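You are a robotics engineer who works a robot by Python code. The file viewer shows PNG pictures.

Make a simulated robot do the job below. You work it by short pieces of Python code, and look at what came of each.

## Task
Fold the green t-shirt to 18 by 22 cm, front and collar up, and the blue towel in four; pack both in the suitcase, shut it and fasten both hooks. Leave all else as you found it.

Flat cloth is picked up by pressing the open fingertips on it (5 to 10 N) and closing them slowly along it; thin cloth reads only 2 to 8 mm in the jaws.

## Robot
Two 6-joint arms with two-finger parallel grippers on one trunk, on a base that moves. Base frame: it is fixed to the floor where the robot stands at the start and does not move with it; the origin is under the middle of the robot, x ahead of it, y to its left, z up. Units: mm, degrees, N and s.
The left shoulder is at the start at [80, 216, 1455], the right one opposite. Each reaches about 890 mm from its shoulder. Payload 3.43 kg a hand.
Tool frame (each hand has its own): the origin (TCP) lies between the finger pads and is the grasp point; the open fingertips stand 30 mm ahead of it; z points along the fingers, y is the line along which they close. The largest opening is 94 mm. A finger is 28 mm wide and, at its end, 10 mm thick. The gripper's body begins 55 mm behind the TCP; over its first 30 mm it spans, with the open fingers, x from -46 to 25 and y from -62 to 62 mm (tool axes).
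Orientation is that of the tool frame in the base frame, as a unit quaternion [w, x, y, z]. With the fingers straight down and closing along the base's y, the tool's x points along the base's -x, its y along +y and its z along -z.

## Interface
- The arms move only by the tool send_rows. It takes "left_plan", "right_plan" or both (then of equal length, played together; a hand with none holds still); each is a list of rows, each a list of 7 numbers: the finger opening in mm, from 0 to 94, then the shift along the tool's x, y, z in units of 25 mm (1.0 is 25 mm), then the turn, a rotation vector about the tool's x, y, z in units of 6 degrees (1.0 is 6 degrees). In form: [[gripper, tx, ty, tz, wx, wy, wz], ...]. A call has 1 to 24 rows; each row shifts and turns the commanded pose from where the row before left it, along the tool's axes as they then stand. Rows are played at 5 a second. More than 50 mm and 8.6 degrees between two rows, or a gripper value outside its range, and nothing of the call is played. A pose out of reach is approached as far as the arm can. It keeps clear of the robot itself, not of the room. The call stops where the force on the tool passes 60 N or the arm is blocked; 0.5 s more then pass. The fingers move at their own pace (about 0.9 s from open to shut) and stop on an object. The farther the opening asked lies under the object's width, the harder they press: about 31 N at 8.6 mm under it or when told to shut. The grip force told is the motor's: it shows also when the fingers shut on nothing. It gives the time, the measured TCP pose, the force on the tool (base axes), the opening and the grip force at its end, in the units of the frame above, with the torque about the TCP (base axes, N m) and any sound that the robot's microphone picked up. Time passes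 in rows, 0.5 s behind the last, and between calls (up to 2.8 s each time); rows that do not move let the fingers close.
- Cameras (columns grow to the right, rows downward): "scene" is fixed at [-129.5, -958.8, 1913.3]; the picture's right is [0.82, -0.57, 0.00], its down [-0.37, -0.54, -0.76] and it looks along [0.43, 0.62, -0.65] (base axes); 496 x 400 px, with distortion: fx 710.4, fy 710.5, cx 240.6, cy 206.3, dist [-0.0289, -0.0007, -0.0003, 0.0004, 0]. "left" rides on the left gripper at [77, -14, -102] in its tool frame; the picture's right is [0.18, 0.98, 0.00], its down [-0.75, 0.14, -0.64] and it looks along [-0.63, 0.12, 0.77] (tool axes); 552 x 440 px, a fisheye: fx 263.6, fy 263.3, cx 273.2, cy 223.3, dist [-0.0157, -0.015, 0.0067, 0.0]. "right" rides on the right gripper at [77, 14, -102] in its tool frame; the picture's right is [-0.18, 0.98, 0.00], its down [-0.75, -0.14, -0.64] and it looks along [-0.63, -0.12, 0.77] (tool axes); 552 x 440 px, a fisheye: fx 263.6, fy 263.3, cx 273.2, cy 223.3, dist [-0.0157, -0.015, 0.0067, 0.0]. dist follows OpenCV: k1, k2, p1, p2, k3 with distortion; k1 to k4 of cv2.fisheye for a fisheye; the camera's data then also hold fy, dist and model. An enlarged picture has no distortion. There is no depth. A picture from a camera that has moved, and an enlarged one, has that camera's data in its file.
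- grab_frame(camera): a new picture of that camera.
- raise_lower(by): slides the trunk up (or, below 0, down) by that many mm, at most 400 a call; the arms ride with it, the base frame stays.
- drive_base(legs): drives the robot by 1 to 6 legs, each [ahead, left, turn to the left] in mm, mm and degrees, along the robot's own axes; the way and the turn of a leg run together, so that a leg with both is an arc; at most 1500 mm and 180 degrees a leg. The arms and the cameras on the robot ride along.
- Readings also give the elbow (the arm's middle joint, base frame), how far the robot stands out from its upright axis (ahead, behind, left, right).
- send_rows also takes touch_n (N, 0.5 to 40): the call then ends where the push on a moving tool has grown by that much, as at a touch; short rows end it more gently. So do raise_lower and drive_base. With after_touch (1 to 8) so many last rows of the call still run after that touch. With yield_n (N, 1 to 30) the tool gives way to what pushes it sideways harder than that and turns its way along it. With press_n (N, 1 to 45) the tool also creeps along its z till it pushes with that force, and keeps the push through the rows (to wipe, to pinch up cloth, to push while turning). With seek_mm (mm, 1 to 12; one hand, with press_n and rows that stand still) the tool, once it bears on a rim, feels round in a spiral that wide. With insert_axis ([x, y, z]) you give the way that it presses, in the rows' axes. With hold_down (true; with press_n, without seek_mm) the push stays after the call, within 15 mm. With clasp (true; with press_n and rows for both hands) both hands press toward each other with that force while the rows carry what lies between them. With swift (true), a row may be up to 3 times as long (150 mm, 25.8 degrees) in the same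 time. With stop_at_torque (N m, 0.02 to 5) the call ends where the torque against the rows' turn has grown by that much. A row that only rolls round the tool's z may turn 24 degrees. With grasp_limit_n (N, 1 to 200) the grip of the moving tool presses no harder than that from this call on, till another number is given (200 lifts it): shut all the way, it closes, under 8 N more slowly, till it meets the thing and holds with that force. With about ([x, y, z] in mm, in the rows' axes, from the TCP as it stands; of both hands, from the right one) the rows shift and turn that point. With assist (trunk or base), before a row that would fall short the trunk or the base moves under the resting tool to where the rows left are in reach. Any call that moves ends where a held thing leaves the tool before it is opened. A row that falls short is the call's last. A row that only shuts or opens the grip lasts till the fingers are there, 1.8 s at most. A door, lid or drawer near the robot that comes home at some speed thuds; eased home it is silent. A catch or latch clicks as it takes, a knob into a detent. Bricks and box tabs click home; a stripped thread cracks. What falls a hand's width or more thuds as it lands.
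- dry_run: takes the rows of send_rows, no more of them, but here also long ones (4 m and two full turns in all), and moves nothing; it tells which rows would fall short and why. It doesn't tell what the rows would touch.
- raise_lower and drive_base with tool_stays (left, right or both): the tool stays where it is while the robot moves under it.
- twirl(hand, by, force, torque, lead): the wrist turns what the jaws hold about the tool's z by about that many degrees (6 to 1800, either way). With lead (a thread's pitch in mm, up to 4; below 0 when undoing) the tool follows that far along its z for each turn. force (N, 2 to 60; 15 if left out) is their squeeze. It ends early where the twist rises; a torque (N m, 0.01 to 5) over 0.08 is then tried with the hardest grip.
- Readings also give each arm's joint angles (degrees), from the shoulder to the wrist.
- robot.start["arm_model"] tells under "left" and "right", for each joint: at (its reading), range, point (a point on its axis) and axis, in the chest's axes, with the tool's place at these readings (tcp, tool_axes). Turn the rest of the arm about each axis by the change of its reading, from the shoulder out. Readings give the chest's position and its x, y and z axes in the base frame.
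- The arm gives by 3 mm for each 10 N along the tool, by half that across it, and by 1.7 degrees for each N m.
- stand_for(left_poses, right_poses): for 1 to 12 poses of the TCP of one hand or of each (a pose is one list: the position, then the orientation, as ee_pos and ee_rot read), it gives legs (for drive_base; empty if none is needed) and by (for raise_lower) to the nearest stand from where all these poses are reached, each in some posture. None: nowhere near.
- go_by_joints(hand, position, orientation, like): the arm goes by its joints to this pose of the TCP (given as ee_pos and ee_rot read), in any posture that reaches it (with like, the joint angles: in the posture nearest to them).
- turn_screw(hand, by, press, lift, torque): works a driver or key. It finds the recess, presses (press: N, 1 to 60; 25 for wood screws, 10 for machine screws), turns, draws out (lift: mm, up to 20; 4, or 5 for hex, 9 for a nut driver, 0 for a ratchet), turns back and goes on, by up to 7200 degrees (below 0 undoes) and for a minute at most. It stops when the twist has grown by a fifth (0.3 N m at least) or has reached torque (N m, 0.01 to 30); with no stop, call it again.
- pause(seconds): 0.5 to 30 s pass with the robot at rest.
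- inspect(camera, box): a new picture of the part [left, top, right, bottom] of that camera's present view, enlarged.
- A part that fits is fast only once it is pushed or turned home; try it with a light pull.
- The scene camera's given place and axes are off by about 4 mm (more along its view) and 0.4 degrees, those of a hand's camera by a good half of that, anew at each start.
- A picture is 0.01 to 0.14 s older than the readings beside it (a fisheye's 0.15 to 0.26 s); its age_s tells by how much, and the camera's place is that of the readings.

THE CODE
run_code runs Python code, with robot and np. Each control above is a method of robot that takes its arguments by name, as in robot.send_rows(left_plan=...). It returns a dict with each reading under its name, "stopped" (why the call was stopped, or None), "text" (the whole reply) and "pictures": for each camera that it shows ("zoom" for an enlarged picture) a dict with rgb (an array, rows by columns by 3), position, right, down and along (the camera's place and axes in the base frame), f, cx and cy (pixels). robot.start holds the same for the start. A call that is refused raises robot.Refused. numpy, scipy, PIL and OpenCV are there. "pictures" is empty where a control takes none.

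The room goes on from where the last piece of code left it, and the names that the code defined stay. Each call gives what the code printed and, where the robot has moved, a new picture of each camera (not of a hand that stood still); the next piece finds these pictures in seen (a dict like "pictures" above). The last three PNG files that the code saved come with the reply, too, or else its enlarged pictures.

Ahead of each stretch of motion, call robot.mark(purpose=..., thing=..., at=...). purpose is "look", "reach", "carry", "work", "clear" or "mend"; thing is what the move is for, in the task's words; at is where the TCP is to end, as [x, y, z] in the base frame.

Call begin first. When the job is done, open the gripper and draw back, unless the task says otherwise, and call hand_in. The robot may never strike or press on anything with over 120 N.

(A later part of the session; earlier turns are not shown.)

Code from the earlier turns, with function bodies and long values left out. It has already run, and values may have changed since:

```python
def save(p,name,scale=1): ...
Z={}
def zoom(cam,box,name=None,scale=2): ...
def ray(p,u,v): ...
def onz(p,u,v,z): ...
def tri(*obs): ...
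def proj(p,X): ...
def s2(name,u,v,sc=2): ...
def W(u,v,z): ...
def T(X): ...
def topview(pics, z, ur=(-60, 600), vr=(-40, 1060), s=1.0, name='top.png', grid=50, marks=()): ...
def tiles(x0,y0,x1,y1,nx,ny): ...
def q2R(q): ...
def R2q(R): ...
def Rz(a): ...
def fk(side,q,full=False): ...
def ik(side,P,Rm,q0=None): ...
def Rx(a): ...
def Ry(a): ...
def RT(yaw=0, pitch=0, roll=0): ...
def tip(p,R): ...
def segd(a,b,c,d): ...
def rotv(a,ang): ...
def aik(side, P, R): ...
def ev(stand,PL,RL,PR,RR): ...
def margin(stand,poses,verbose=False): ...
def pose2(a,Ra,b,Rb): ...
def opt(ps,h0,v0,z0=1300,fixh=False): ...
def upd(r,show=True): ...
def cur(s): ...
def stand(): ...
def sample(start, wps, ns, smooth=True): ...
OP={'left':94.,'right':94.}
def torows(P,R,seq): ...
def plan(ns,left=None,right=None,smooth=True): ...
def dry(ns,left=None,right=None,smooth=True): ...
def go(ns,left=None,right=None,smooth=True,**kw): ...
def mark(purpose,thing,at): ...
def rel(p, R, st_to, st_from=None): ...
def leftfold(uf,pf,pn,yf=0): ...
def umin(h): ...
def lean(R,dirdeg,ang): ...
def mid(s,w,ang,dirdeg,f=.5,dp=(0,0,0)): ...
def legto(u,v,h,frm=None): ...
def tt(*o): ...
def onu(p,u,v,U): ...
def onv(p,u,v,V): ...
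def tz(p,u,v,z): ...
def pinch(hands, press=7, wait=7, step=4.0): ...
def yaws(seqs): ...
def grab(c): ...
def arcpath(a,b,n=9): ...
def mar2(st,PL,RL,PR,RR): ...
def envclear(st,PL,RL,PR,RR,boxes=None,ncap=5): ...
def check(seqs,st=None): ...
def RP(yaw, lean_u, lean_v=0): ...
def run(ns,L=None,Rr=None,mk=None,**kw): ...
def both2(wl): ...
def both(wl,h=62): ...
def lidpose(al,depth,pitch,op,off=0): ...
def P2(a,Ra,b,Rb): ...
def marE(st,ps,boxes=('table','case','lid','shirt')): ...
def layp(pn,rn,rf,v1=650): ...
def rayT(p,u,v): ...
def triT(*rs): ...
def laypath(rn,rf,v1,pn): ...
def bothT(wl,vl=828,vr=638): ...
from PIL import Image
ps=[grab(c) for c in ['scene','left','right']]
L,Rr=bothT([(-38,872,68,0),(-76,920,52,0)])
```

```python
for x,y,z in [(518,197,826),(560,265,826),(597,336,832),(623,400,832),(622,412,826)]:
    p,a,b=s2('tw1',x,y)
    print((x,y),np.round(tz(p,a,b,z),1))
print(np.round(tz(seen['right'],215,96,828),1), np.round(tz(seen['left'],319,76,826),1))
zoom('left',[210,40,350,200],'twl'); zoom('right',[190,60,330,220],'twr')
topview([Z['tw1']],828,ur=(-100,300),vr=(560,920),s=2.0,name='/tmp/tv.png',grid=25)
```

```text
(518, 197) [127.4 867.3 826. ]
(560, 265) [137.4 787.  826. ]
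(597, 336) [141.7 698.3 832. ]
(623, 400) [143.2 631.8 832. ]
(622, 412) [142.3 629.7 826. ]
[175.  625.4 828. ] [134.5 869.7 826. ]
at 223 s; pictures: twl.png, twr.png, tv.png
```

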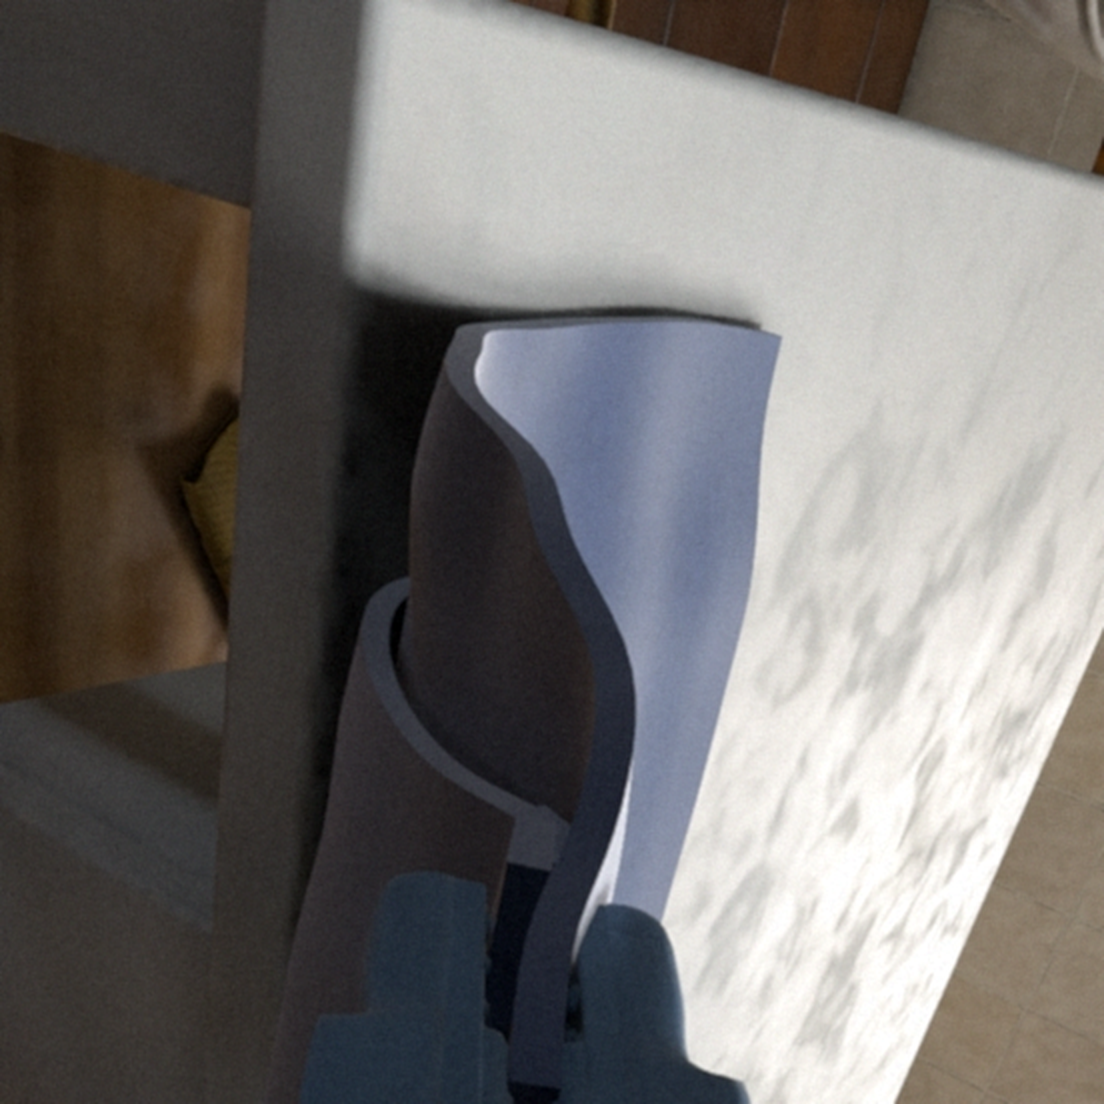

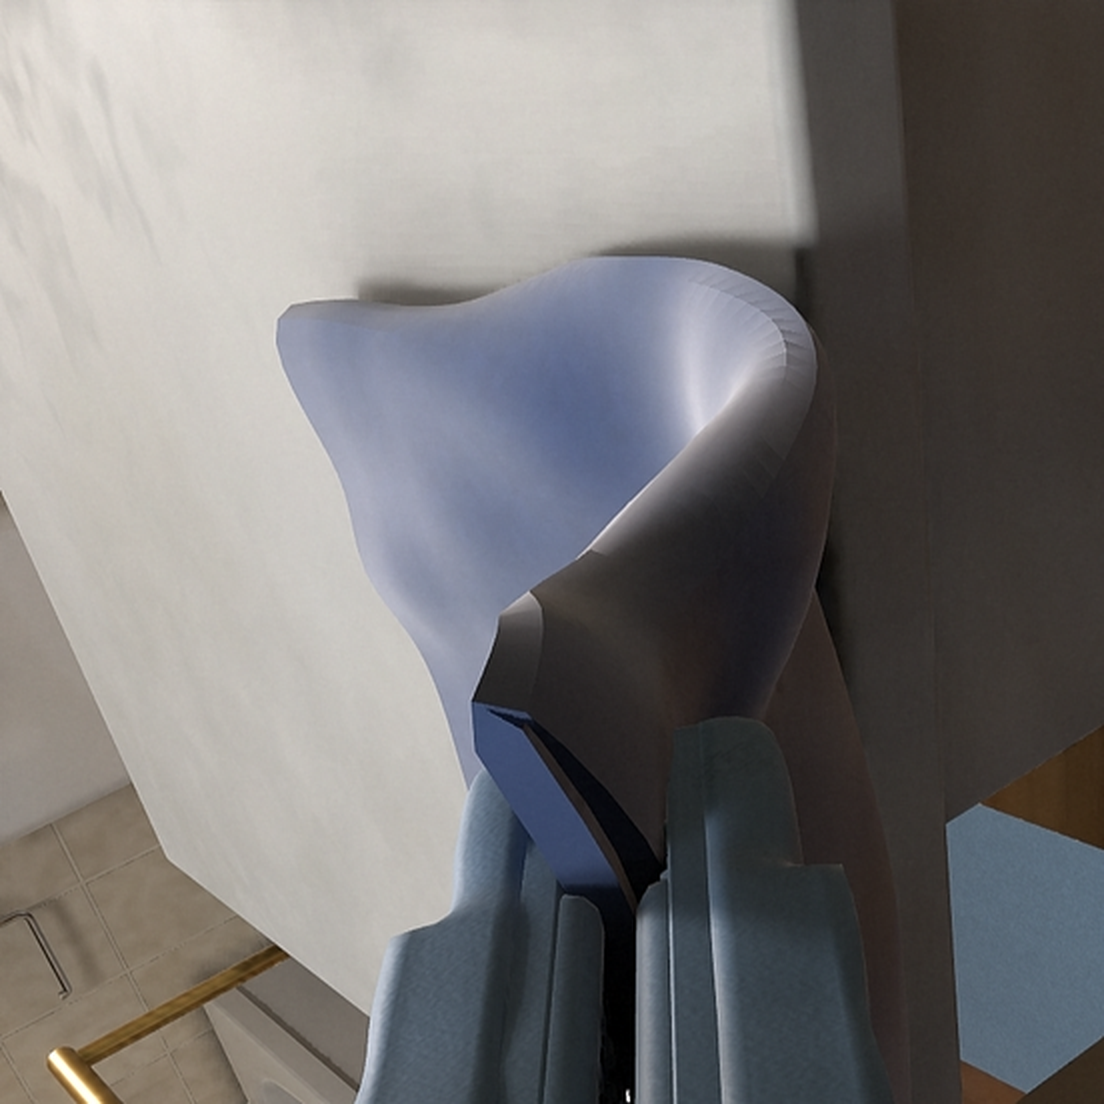

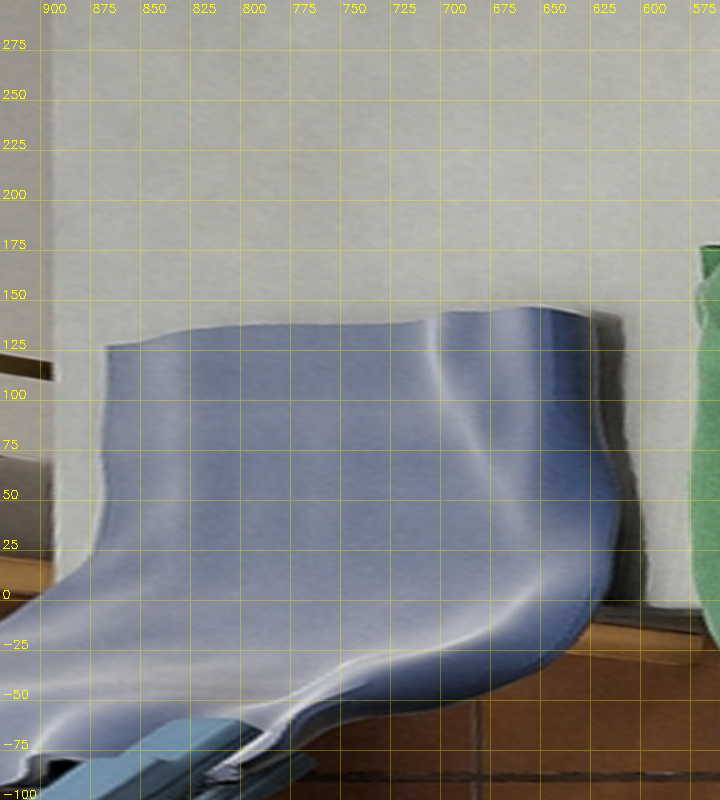

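```python
wl=[(-96,943,42,0),(-55,945,28,0),(5,922,12,0),(50,880,0,0),(68,840,-6,0),(95,850,-6,52)]
L,Rr=bothT(wl)
for st in [stand(),(-540,740.6,0.9,1297),(-510,740.6,0.9,1297),(-587,740.6,0.9,1240)]:
    print('stand',np.round(st))
    for l,r_ in zip(L,Rr):
        try:
            print(np.round(l[0]), ev(st,l[0]-30*l[1][:,2],l[1],r_[0]-30*r_[1][:,2],r_[1]))
        except Exception as e:
            print('ERR',e); break
```

```text
'caps': [(array([-510.7,  957.5, 1240. ]), array([-447.1,  925.5,  882.7]), 62), (array([-447.1,  925.5,  882.7]), array([-253.2,  828. , 1117.6]), 48), (array([-253.2,  828. , 1117.6]), array([-173. ,  828. , 1028.5]), 48), (array([-196. ,  828. ,  994.3]), array([-136.5,  828. , 1047.8]), 36), (array([-184.3,  905. , 1041.1]), array([-203.1,  868. , 1061.9]), 22), (array([-152.9,  828. , 1006.2]), array([-102.7,  828. ,  950.4]), 22)]}, 'right': {'short': np.float64(-383.57587386224554), 'wp': np.float64(104.41389569640467), 'sh': array([-503.9,  526.2, 1240. ]), 'E': array([-449.3,  550.5,  880.6]), 'w': array([-253.2,  638. , 1117.6]), 'yaw': np.float64(23.140681996180884), 'caps': [(array([-503.9,  526.2, 1240. ]), array([-449.3,  550.5,  880.6]), 62), (array([-449.3,  550.5,  880.6]), array([-253.2,  638. , 1117.6]), 48), (array([-253.2,  638. , 1117.6]), array([-173. ,  638. , 1028.5]), 48), (array([-136.5,  638. , 1047.8]), array([-196. ,  638. ,  994.3]), 36), (array([-184.3,  561. , 1041.1]), array([-203.1,  598. , 1061.9]), 22), (array([-152.9,  638. , 1006.2]), array([-102.7,  638. ,  950.4]), 22)]}}, np.float64(94.0))
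[-55 828 945] ({'left': {'short': np.float64(-305.0008044686033), 'wp': np.float64(118.5048806637546), 'sh': array([-510.7,  957.5, 1240. ]), 'E': array([-362.5,  902. ,  911.9]), 'w': array([-165.3,  828. , 1152.5]), 'yaw': np.float64(-21.457606025654425), 'caps': [(array([-510.7,  957.5, 1240. ]), array([-362.5,  902. ,  911.9]), 62), (array([-362.5,  902. ,  911.9]), array([-165.3,  828. , 1152.5]), 48), (array([-165.3,  828. , 1152.5]), array([-109. ,  828. , 1046.5]), 48), (array([-139.6,  828. , 1018.9]), array([ -69. ,  828. , 1056.5]), 36), (array([-117. ,  905. , 1061.5]), array([-130.1,  868. , 1086.3]), 22), (array([ -94.9,  828. , 1020.1]), array([-59.7, 828. , 953.8]), 22)]}, 'right': {'short': np.float64(-316.93682507693757), 'wp': np.float64(119.28232084157368), 'sh': array([-503.9,  526.2, 1240. ]), 'E': array([-361.2,  573.3,  908.1]), 'w': array([-165.3,  638. , 1152.5]), 'yaw': np.float64(17.37583751593696), 'caps': [(array([-503.9,  526.2, 1240. ]), array([-361.2,  573.3,  908.1]), 62), (array([-361.2,  573.3,  908.1]), array([-165.3,  638. , 1152.5]), 48), (array([-165.3,  638. , 1152.5]), array([-109. ,  638. , 1046.5]), 48), (array([ -69. ,  638. , 1056.5]), array([-139.6,  638. , 1018.9]), 36), (array([-117. ,  561. , 1061.5]), array([-130.1,  598. , 1086.3]), 22), (array([ -94.9,  638. , 1020.1]), array([-59.7, 638. , 953.8]), 22)]}}, np.float64(94.0))
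[  5 828 922] ({'left': {'short': np.float64(-191.67441622817591), 'wp': np.float64(122.34054273185986), 'sh': array([-510.7,  957.5, 1240. ]), 'E': array([-288.8,  895.9,  957.8]), 'w': array([ -43.9,  828. , 1151.9]), 'yaw': np.float64(-16.40677463788332), 'caps': [(array([-510.7,  957.5, 1240. ]), array([-288.8,  895.9,  957.8]), 62), (array([-288.8,  895.9,  957.8]), array([ -43.9,  828. , 1151.9]), 48), (array([ -43.9,  828. , 1151.9]), array([ -18.9,  828. , 1034.5]), 48), (array([ -56. ,  828. , 1016.4]), array([  22.3,  828. , 1033. ]), 36), (array([ -22.4,  905. , 1051.1]), array([ -28.3,  868. , 1078.5]), 22), (array([ -12.7,  828. , 1005.1]), array([  2.9, 828. , 931.8]), 22)]}, 'right': {'short': np.float64(-202.50950553558886), 'wp': np.float64(123.48587655932016), 'sh': array([-503.9,  526.2, 1240. ]), 'E': array([-286.7,  579. ,  952.3]), 'w': array([ -43.9,  638. , 1151.9]), 'yaw': np.float64(12.76124376471573), 'caps': [(array([-503.9,  526.2, 1240. ]), array([-286.7,  579. ,  952.3]), 62), (array([-286.7,  579. ,  952.3]), array([ -43.9,  638. , 1151.9]), 48), (array([ -43.9,  638. , 1151.9]), array([ -18.9,  638. , 1034.5]), 48), (array([  22.3,  638. , 1033. ]), array([ -56. ,  638. , 1016.4]), 36), (array([ -22.4,  561. , 1051.1]), array([ -28.3,  598. , 1078.5]), 22), (array([ -12.7,  638. , 1005.1]), array([  2.9, 638. , 931.8]), 22)]}}, np.float64(94.0))
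[ 50 828 880] ({'left': {'short': np.float64(-95.21637007247523), 'wp': np.float64(117.21717136845939), 'sh': array([-510.7,  957.5, 1240. ]), 'E': array([-241.6,  895.4, 1002.4]), 'w': array([  50.,  828., 1115.]), 'yaw': np.float64(-13.907562397886563), 'caps': [(array([-510.7,  957.5, 1240. ]), array([-241.6,  895.4, 1002.4]), 62), (array([-241.6,  895.4, 1002.4]), array([  50.,  828., 1115.]), 48), (array([  50.,  828., 1115.]), array([ 50., 828., 995.]), 48), (array([ 10., 828., 985.]), array([ 90., 828., 985.]), 36), (array([  50.,  905., 1012.]), array([  50.,  868., 1040.]), 22), (array([ 50., 828., 965.]), array([ 50., 828., 890.]), 22)]}, 'right': {'short': np.float64(-105.34411689973683), 'wp': np.float64(118.77769780186249), 'sh': array([-503.9,  526.2, 1240. ]), 'E': array([-240.3,  579.4,  994.3]), 'w': array([  50.,  638., 1115.]), 'yaw': np.float64(10.513049723780805), 'caps': [(array([-503.9,  526.2, 1240. ]), array([-240.3,  579.4,  994.3]), 62), (array([-240.3,  579.4,  994.3]), array([  50.,  638., 1115.]), 48), (array([  50.,  638., 1115.]), array([ 50., 638., 995.]), 48), (array([ 90., 638., 985.]), array([ 10., 638., 985.]), 36), (array([  50.,  561., 1012.]), array([  50.,  598., 1040.]), 22), (array([ 50., 638., 965.]), array([ 50., 638., 890.]), 22)]}}, np.float64(94.0))
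[ 68 828 840] ({'left': {'short': np.float64(-45.07462745514067), 'wp': np.float64(109.76814079238022), 'sh': array([-510.7,  957.5, 1240. ]), 'E': array([-217.6,  894.6, 1033. ]), 'w': array([  92.6,  828. , 1073.7]), 'yaw': np.float64(-13.017894035509158), 'caps': [(array([-510.7,  957.5, 1240. ]), array([-217.6,  894.6, 1033. ]), 62), (array([-217.6,  894.6, 1033. ]), array([  92.6,  828. , 1073.7]), 48), (array([  92.6,  828. , 1073.7]), array([ 80. , 828. , 954.4]), 48), (array([ 39.2, 828. , 948.6]), array([118.8, 828. , 940.2]), 36), (array([ 81.8, 905. , 971.3]), array([ 84.7, 868. , 999.1]), 22), (array([ 76.9, 828. , 924.5]), array([ 69. , 828. , 849.9]), 22)]}, 'right': {'short': np.float64(-54.8536032212412), 'wp': np.float64(111.91645672190748), 'sh': array([-503.9,  526.2, 1240. ]), 'E': array([-217.5,  579.9, 1021.4]), 'w': array([  92.6,  638. , 1073.7]), 'yaw': np.float64(9.71783654172855), 'caps': [(array([-503.9,  526.2, 1240. ]), array([-217.5,  579.9, 1021.4]), 62), (array([-217.5,  579.9, 1021.4]), array([  92.6,  638. , 1073.7]), 48), (array([  92.6,  638. , 1073.7]), array([ 80. , 638. , 954.4]), 48), (array([118.8, 638. , 940.2]), array([ 39.2, 638. , 948.6]), 36), (array([ 81.8, 561. , 971.3]), array([ 84.7, 598. , 999.1]), 22), (array([ 76.9, 638. , 924.5]), array([ 69. , 638. , 849.9]), 22)]}}, np.float64(94.0))
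[ 95 828 850] ({'left': {'short': np.float64(-21.95739262383711), 'wp': np.float64(104.37953213543986), 'sh': array([-510.7,  957.5, 1240. ]), 'E': array([-193.5,  892.3, 1073.1]), 'w': array([ 119.6,  828. , 1083.7]), 'yaw': np.float64(-12.51317456696786), 'caps': [(array([-510.7,  957.5, 1240. ]), array([-193.5,  892.3, 1073.1]), 62), (array([-193.5,  892.3, 1073.1]), array([ 119.6,  828. , 1083.7]), 48), (array([ 119.6,  828. , 1083.7]), array([107. , 828. , 964.4]), 48), (array([ 66.2, 828. , 958.6]), array([145.8, 828. , 950.2]), 36), (array([108.8, 905. , 981.3]), array([ 111.7,  868. , 1009.1]), 22), (array([103.9, 828. , 934.5]), array([ 96. , 828. , 859.9]), 22)]}, 'right': {'short': np.float64(-31.670293269313902), 'wp': np.float64(107.36206725709874), 'sh': array([-503.9,  526.2, 1240. ]), 'E': array([-194.1,  581.7, 1056.6]), 'w': array([ 119.6,  638. , 1083.7]), 'yaw': np.float64(9.267834799285865), 'caps': [(array([-503.9,  526.2, 1240. ]), array([-194.1,  581.7, 1056.6]), 62), (array([-194.1,  581.7, 1056.6]), array([ 119.6,  638. , 1083.7]), 48), (array([ 119.6,  638. , 1083.7]), array([107. , 638. , 964.4]), 48), (array([145.8, 638. , 950.2]), array([ 66.2, 638. , 958.6]), 36), (array([108.8, 561. , 981.3]), array([ 111.7,  598. , 1009.1]), 22), (array([103.9, 638. , 934.5]), array([ 96. , 638. , 859.9]), 22)]}}, np.float64(94.0))
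at 223 s; pictures: none, as the robot has not moved
```

```python
def ev1(st,l,r_):
    d,c=ev(st,l[0]-30*l[1][:,2],l[1],r_[0]-30*r_[1][:,2],r_[1])
    return ' '.join(f"{s[0].upper()} short {d[s]['short']:.0f} wp {d[s]['wp']:.0f} yaw {d[s]['yaw']:.0f} elb {d[s]['E'][2]:.0f}" for s in ['left','right'])+f' clr {c:.0f}'
wl=[(-96,943,44,0),(-55,945,34,0),(5,922,20,0),(50,880,5,0),(68,840,-4,0),(95,850,-6,52)]
L,Rr=bothT(wl)
for st in [stand(),(-587,740.6,0.9,1270)]:
    print('stand',np.round(st))
    for l,r_ in zip(L,Rr):
        print(np.round(l[0]), ev1(st,l,r_))
```

```text
stand [-587.  741.    1. 1297.]
[-96 828 943] L short -346 wp 90 yaw -28 elb 933 R short -357 wp 89 yaw 24 elb 933 clr 94
[-55 828 945] L short -301 wp 102 yaw -23 elb 945 R short -312 wp 102 yaw 18 elb 943 clr 94
[  5 828 922] L short -204 wp 108 yaw -17 elb 980 R short -215 wp 109 yaw 14 elb 975 clr 94
[ 50 828 880] L short -99 wp 107 yaw -14 elb 1030 R short -109 wp 108 yaw 11 elb 1022 clr 94
[ 68 828 840] L short -35 wp 100 yaw -13 elb 1076 R short -45 wp 102 yaw 10 elb 1063 clr 94
[ 95 828 850] L short -6 wp 92 yaw -13 elb 1141 R short -15 wp 97 yaw 9 elb 1115 clr 94
stand [-587.  741.    1. 1270.]
[-96 828 943] L short -360 wp 95 yaw -28 elb 908 R short -372 wp 95 yaw 24 elb 906 clr 94
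[-55 828 945] L short -311 wp 107 yaw -23 elb 924 R short -323 wp 107 yaw 19 elb 921 clr 94
[  5 828 922] L short -212 wp 112 yaw -17 elb 960 R short -223 wp 113 yaw 14 elb 955 clr 94
[ 50 828 880] L short -107 wp 111 yaw -14 elb 1009 R short -117 wp 112 yaw 11 elb 1001 clr 94
[ 68 828 840] L short -44 wp 105 yaw -13 elb 1050 R short -54 wp 107 yaw 10 elb 1038 clr 94
[ 95 828 850] L short -14 wp 99 yaw -13 elb 1104 R short -24 wp 102 yaw 9 elb 1085 clr 94
at 223 s; pictures: none, as the robot has not moved
```

```python
L,Rr=bothT([(-96,943,44,0),(-55,942,34,0),(0,918,20,0),(42,884,7,0)])
r=run([2,2,3,3],L,Rr,('work','blue towel'))
zoom('scene',[150,20,330,165],'tw2');zoom('left',[170,20,400,230],'twl'); zoom('right',[150,20,380,230],'twr')
```

```text
L short -115 wp 108 elb 933 | R short -125 wp 109 elb 933 | clear 94 env (84, 'left', 3, 'rail', 10)
stopped: None | t 225.6
  left tip [ 42.7 828.6 883.1] z [0.12, -0.0, -0.99] y [0.99, 0.0, 0.12] F [ 2.1 -0.5 -0.3] op 7.0 gf 24.3
  right tip [ 42.6 637.5 883.7] z [0.12, -0.0, -0.99] y [-0.99, -0.0, -0.12] F [-1.1  2.4  2. ] op 6.0 gf 20.4
  stand [-587.4  740.7    0.9 1296.9]
   {"left joints allow a turn about the tool's z of": [90.0, -240.0], "right joints allow a turn about the tool's z of": [250.0, -90.0]}
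  # left joints allow a turn about the tool's z of: [90.0, -240.0]
  # right joints allow a turn about the tool's z of: [250.0, -90.0]
at 226 s; pictures: scene, right, left, tw2.png, twl.png, twr.png
```

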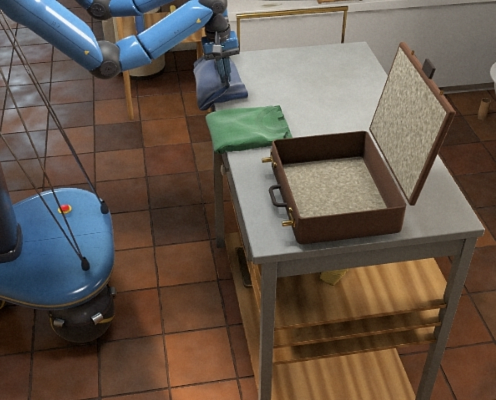

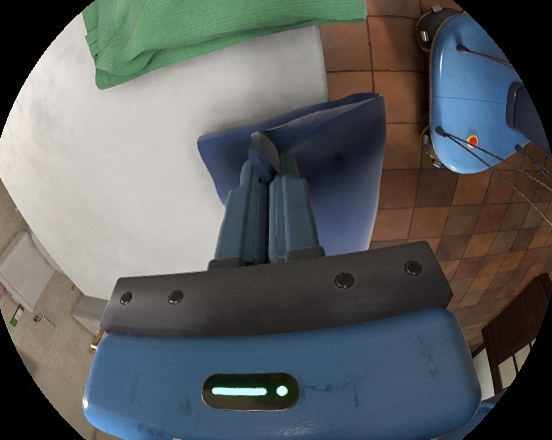

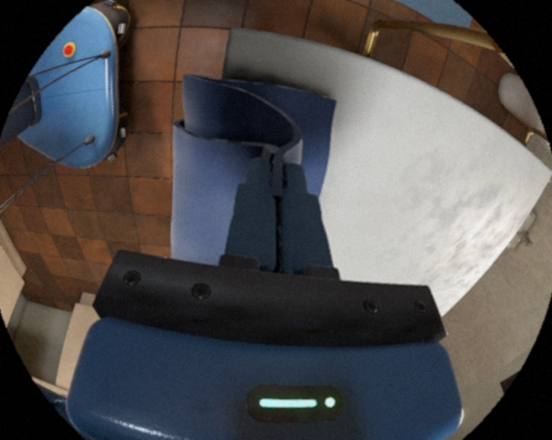

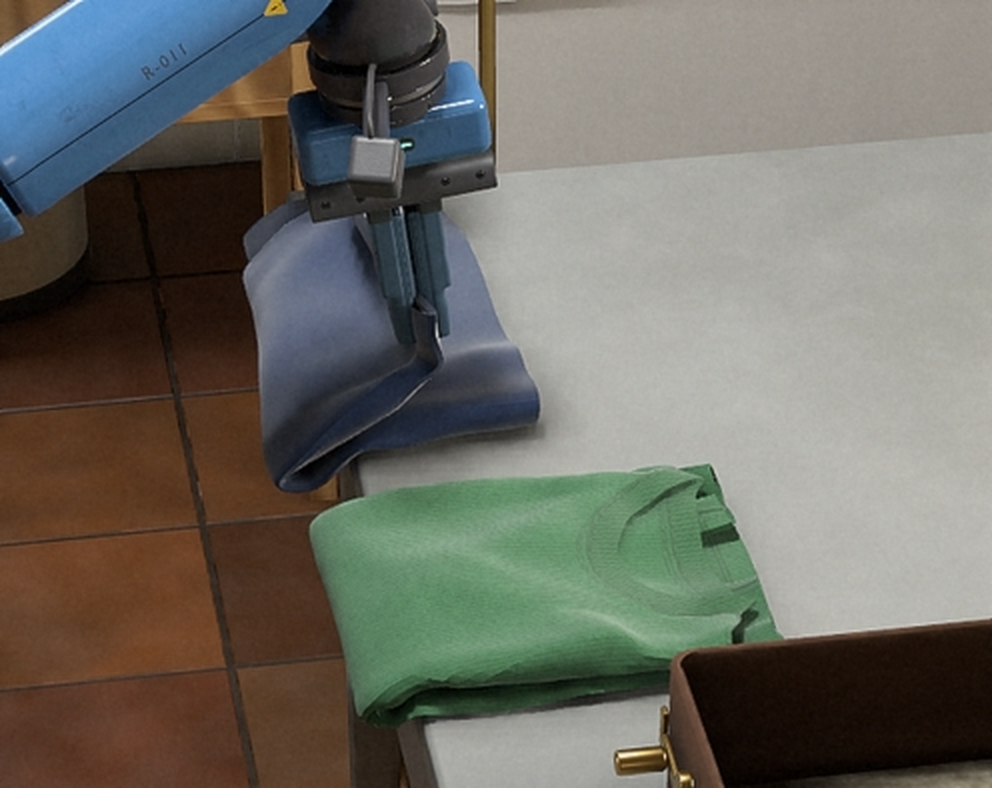

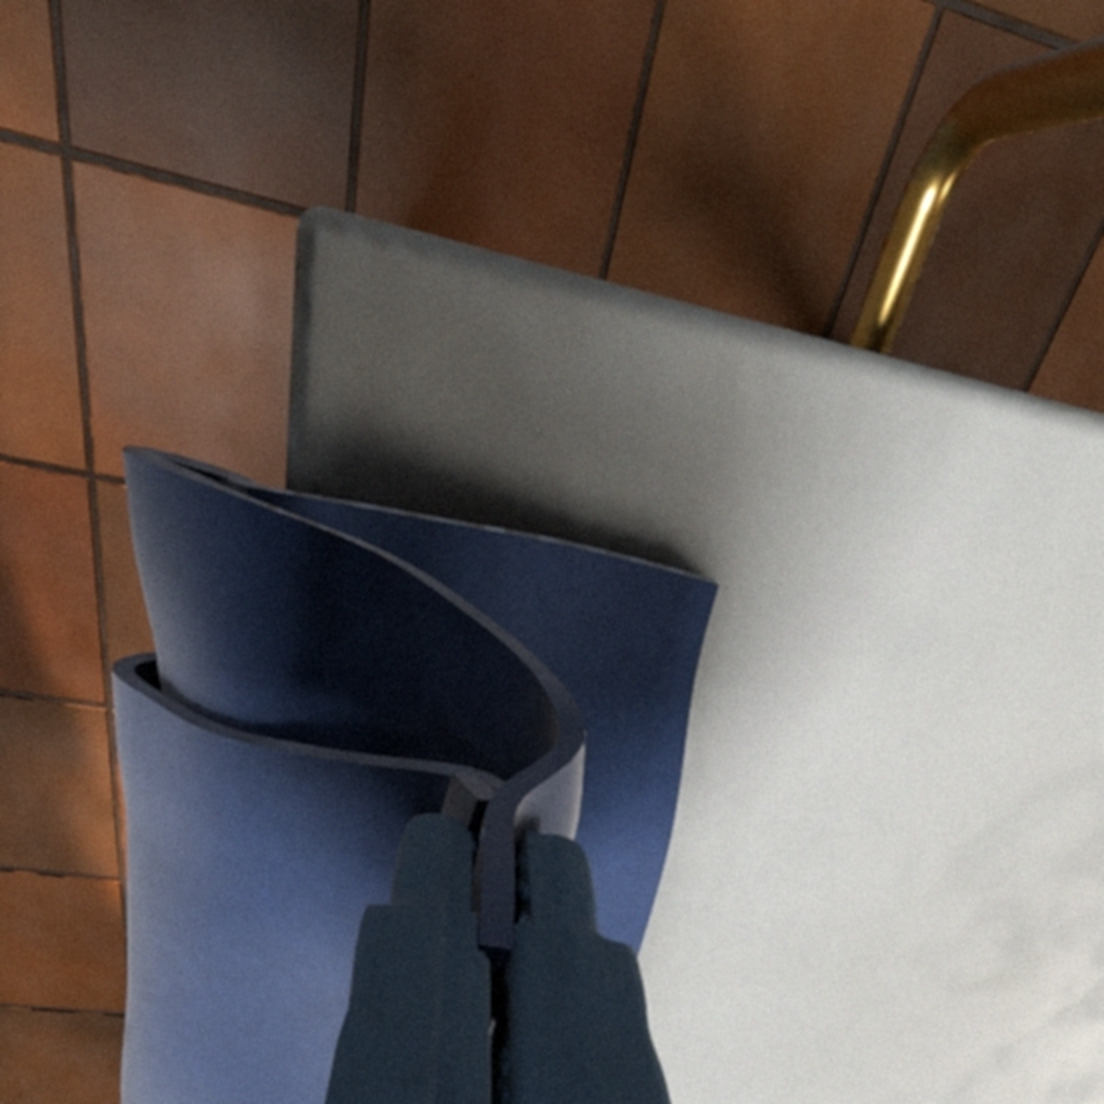

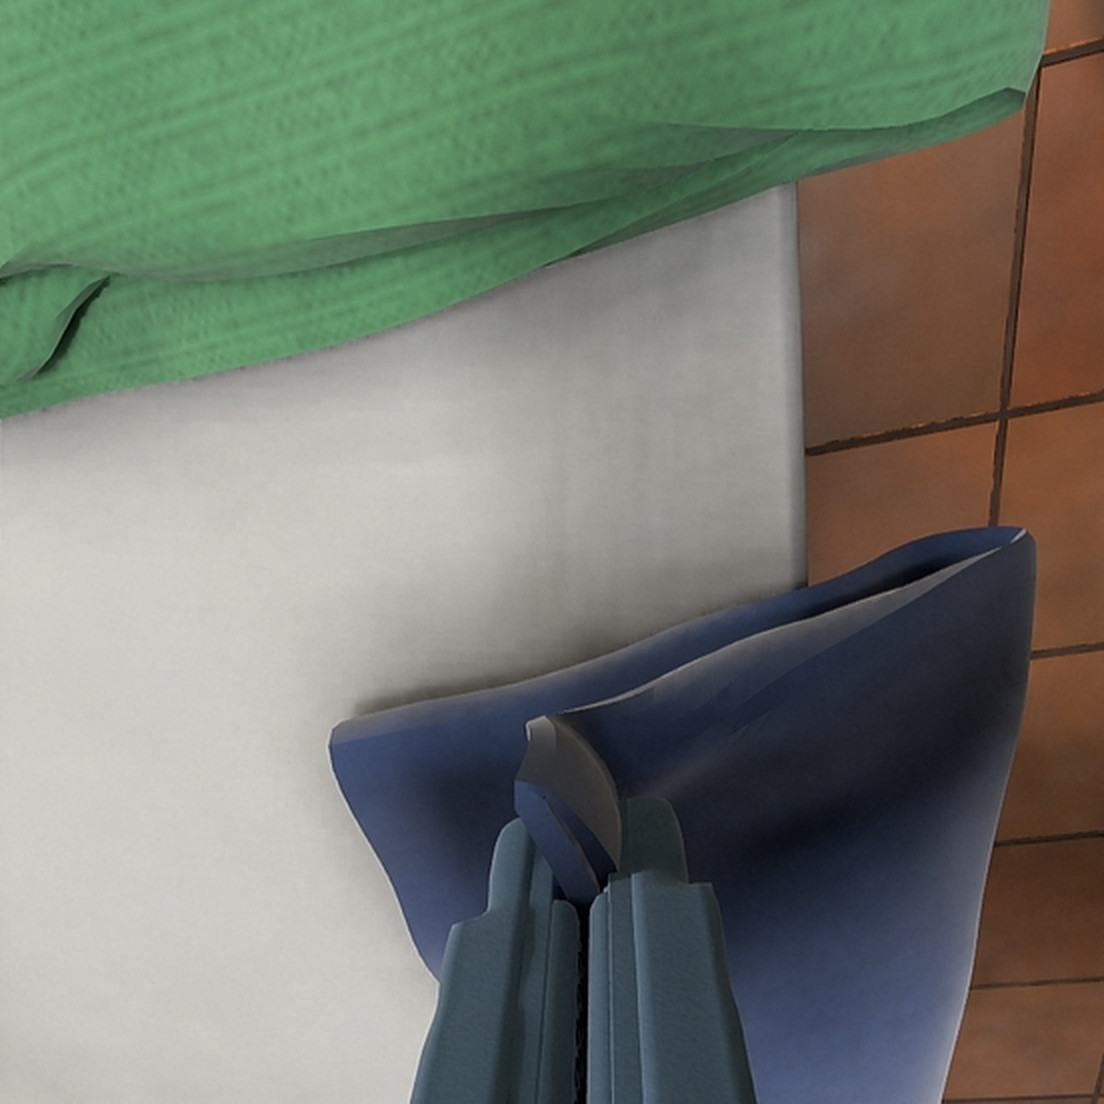

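```python
def z2(n,x,y,z): 
    p,a,b=s2(n,x,y); return np.round(tz(p,a,b,z),1)
print('left far corner',z2('twl',717,585,827),z2('twl',690,720,827),z2('twl',640,950,827))
print('right far corner',z2('twr',330,730,830),z2('twr',440,975,830),z2('tw2',538,405,828),z2('tw2',470,250,827))
print('tri right far',tt(s2('twr',332,728),s2('tw2',538,408)))
print('tri right fold',tt(s2('twr',1030,532),s2('tw2',283,488)))
print('tri left inner fold',tt(s2('twl',125,448),s2('tw2',245,240)))
print('tri left outer fold',tt(s2('twl',113,665),s2('tw2',243,275)))
for z in [805,815,825]:
    print(z,z2('twl',125,448,z),z2('twl',113,665,z))
```

```text
left far corner [ 88.2 871.4 827. ] [ 92.1 844.3 827. ] [100.  782.6 827. ]
right far corner [106.4 622.1 830. ] [102.  690.6 830. ] [ 99.1 640.8 828. ] [ 90.2 810.1 827. ]
tri right far (array([ 96.7, 616.9, 842.5]), [2.3, 2.3])
tri right fold (array([-41. , 610.5, 810.4]), [0.3, 0.3])
tri left inner fold (array([-28.8, 872.6, 809.6]), [1.7, 1.7])
tri left outer fold (array([-34.2, 832.1, 810.2]), [2.1, 2.1])
805 [-28.  871.6 805. ] [-33.2 830.  805. ]
815 [-26.1 873.2 815. ] [-31.1 833.6 815. ]
825 [-24.3 874.9 825. ] [-29.  837.3 825. ]
at 226 s; pictures: none, as the robot has not moved
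```

```python
zoom('left',[225,120,325,220],'c1'); zoom('scene',[185,45,255,115],'c2'); zoom('right',[215,110,315,210],'c3')
```

```text
at 226 s; pictures: c1.png, c2.png, c3.png
```

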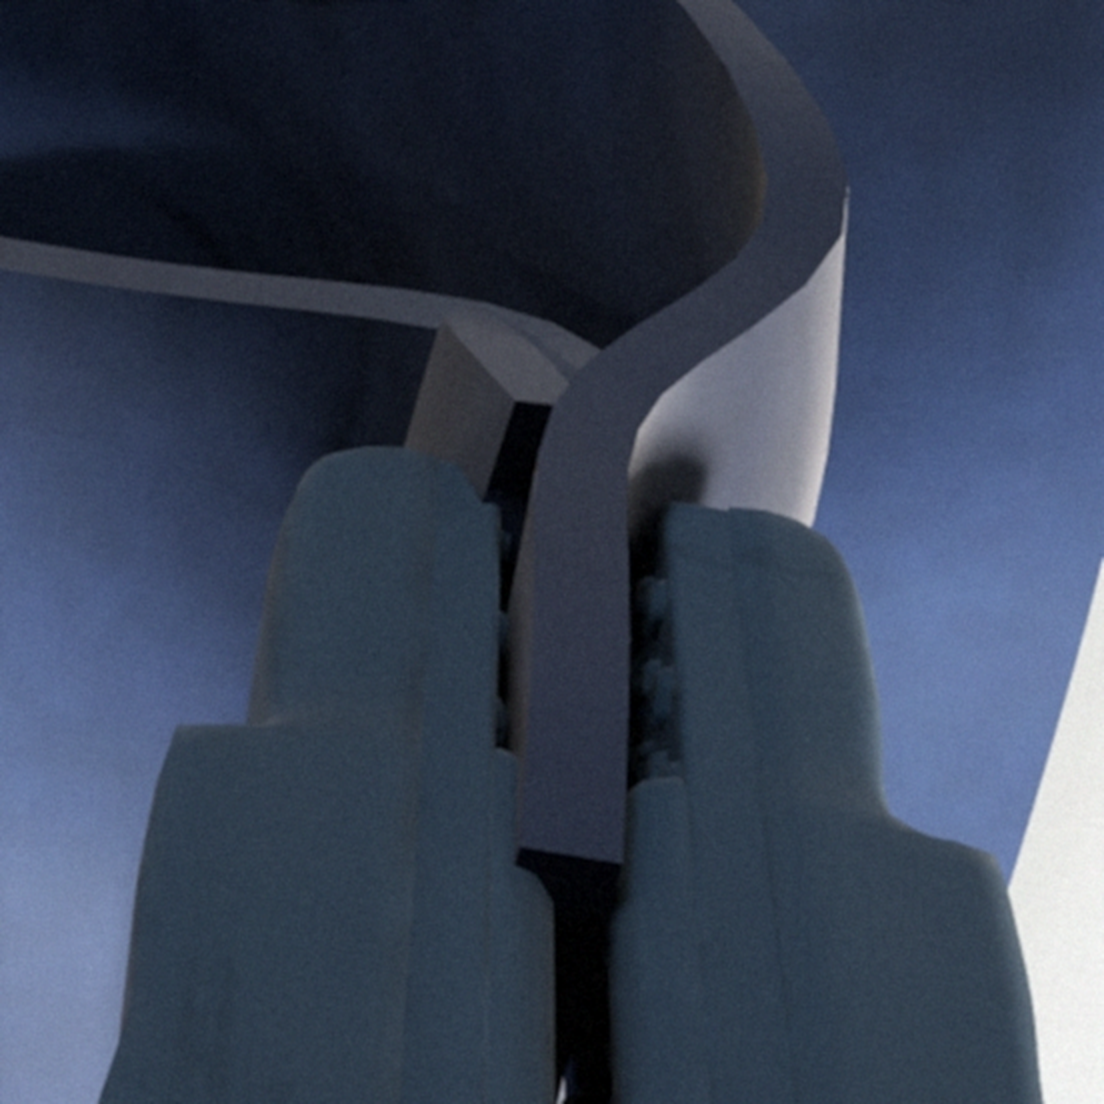

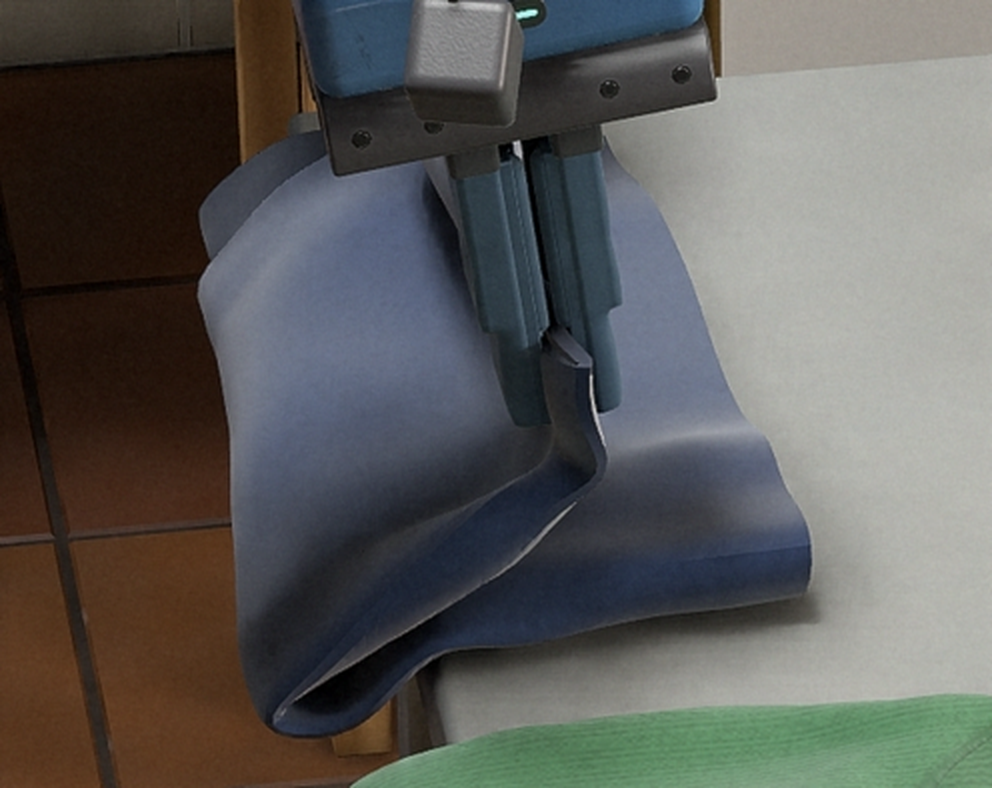

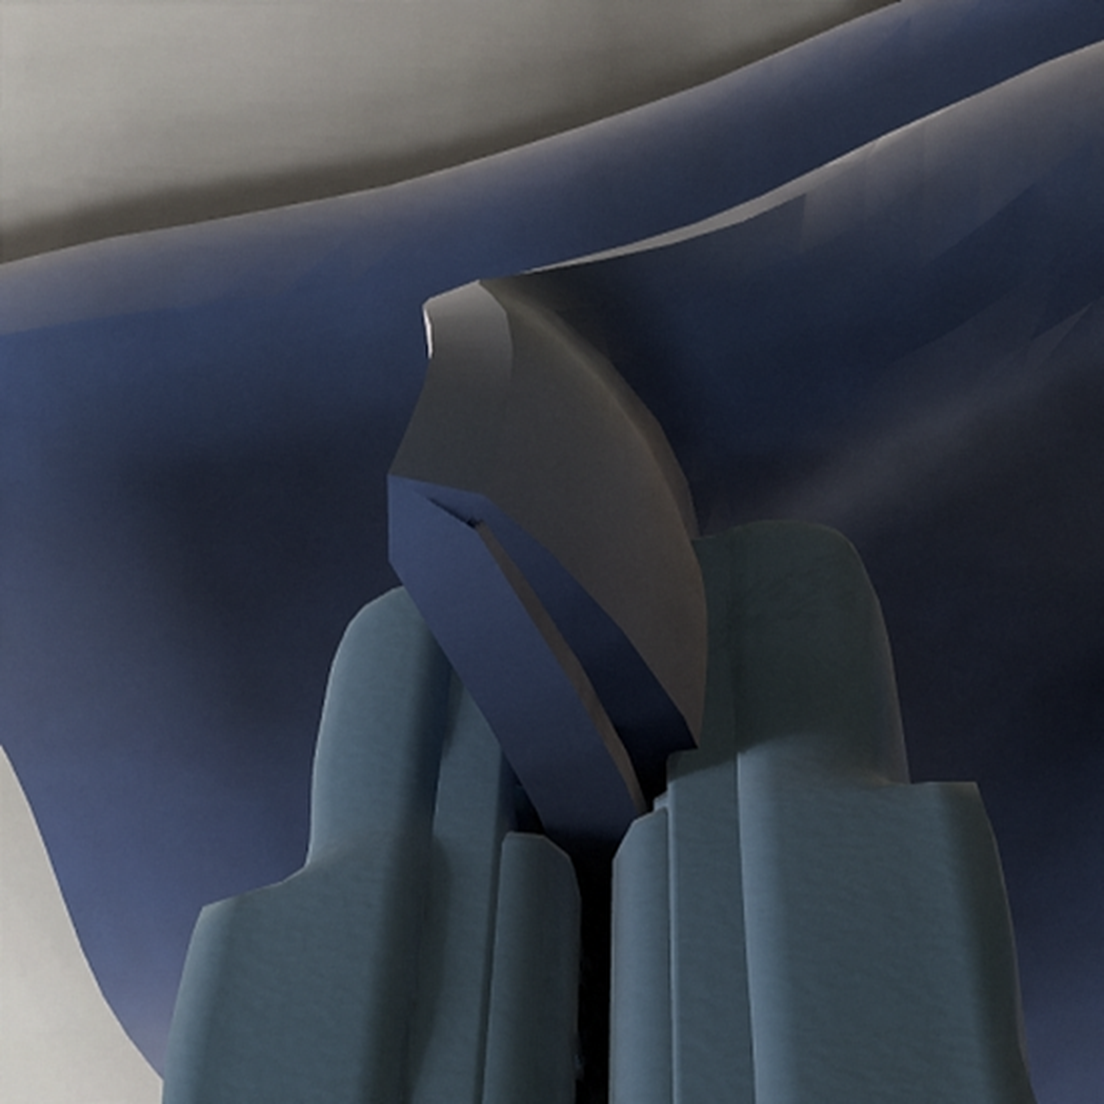

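```python
L=[(np.array([54,828.,858]),RP(-90,1),0),(np.array([55,828.,832]),RP(-90,-4),0)]
Rr=[(np.array([59,638.,858]),RP(90,1),0),(np.array([61,638.,832]),RP(90,-4),0)]
r=run([2,2],L,Rr,('work','blue towel'))
zoom('scene',[170,40,290,135],'tw2');zoom('left',[170,20,400,230],'twl'); zoom('right',[150,20,380,230],'twr')
```

```text
L short -44 wp 106 elb 1031 | R short -49 wp 107 elb 1026 | clear 94 env (39, 'left', 4, 'rail', 4)
stopped: None | t 227.2
  left tip [ 54.8 826.9 837.8] z [-0.06, -0.01, -1.0] y [1.0, 0.0, -0.06] F [ 3.1 -0.2  7.9] op 7.0 gf 24.3
  right tip [ 60.8 638.4 837.7] z [-0.07, 0.0, -1.0] y [-1.0, 0.0, 0.07] F [-1.5  1.8  9.3] op 6.2 gf 20.3
  stand [-587.4  740.7    0.9 1297.1]
   {"left joints allow a turn about the tool's z of": [90.0, -250.0], "right joints allow a turn about the tool's z of": [250.0, -90.0]}
  # left joints allow a turn about the tool's z of: [90.0, -250.0]
  # right joints allow a turn about the tool's z of: [250.0, -90.0]
at 227 s; pictures: scene, right, left, tw2.png, twl.png, twr.png
```

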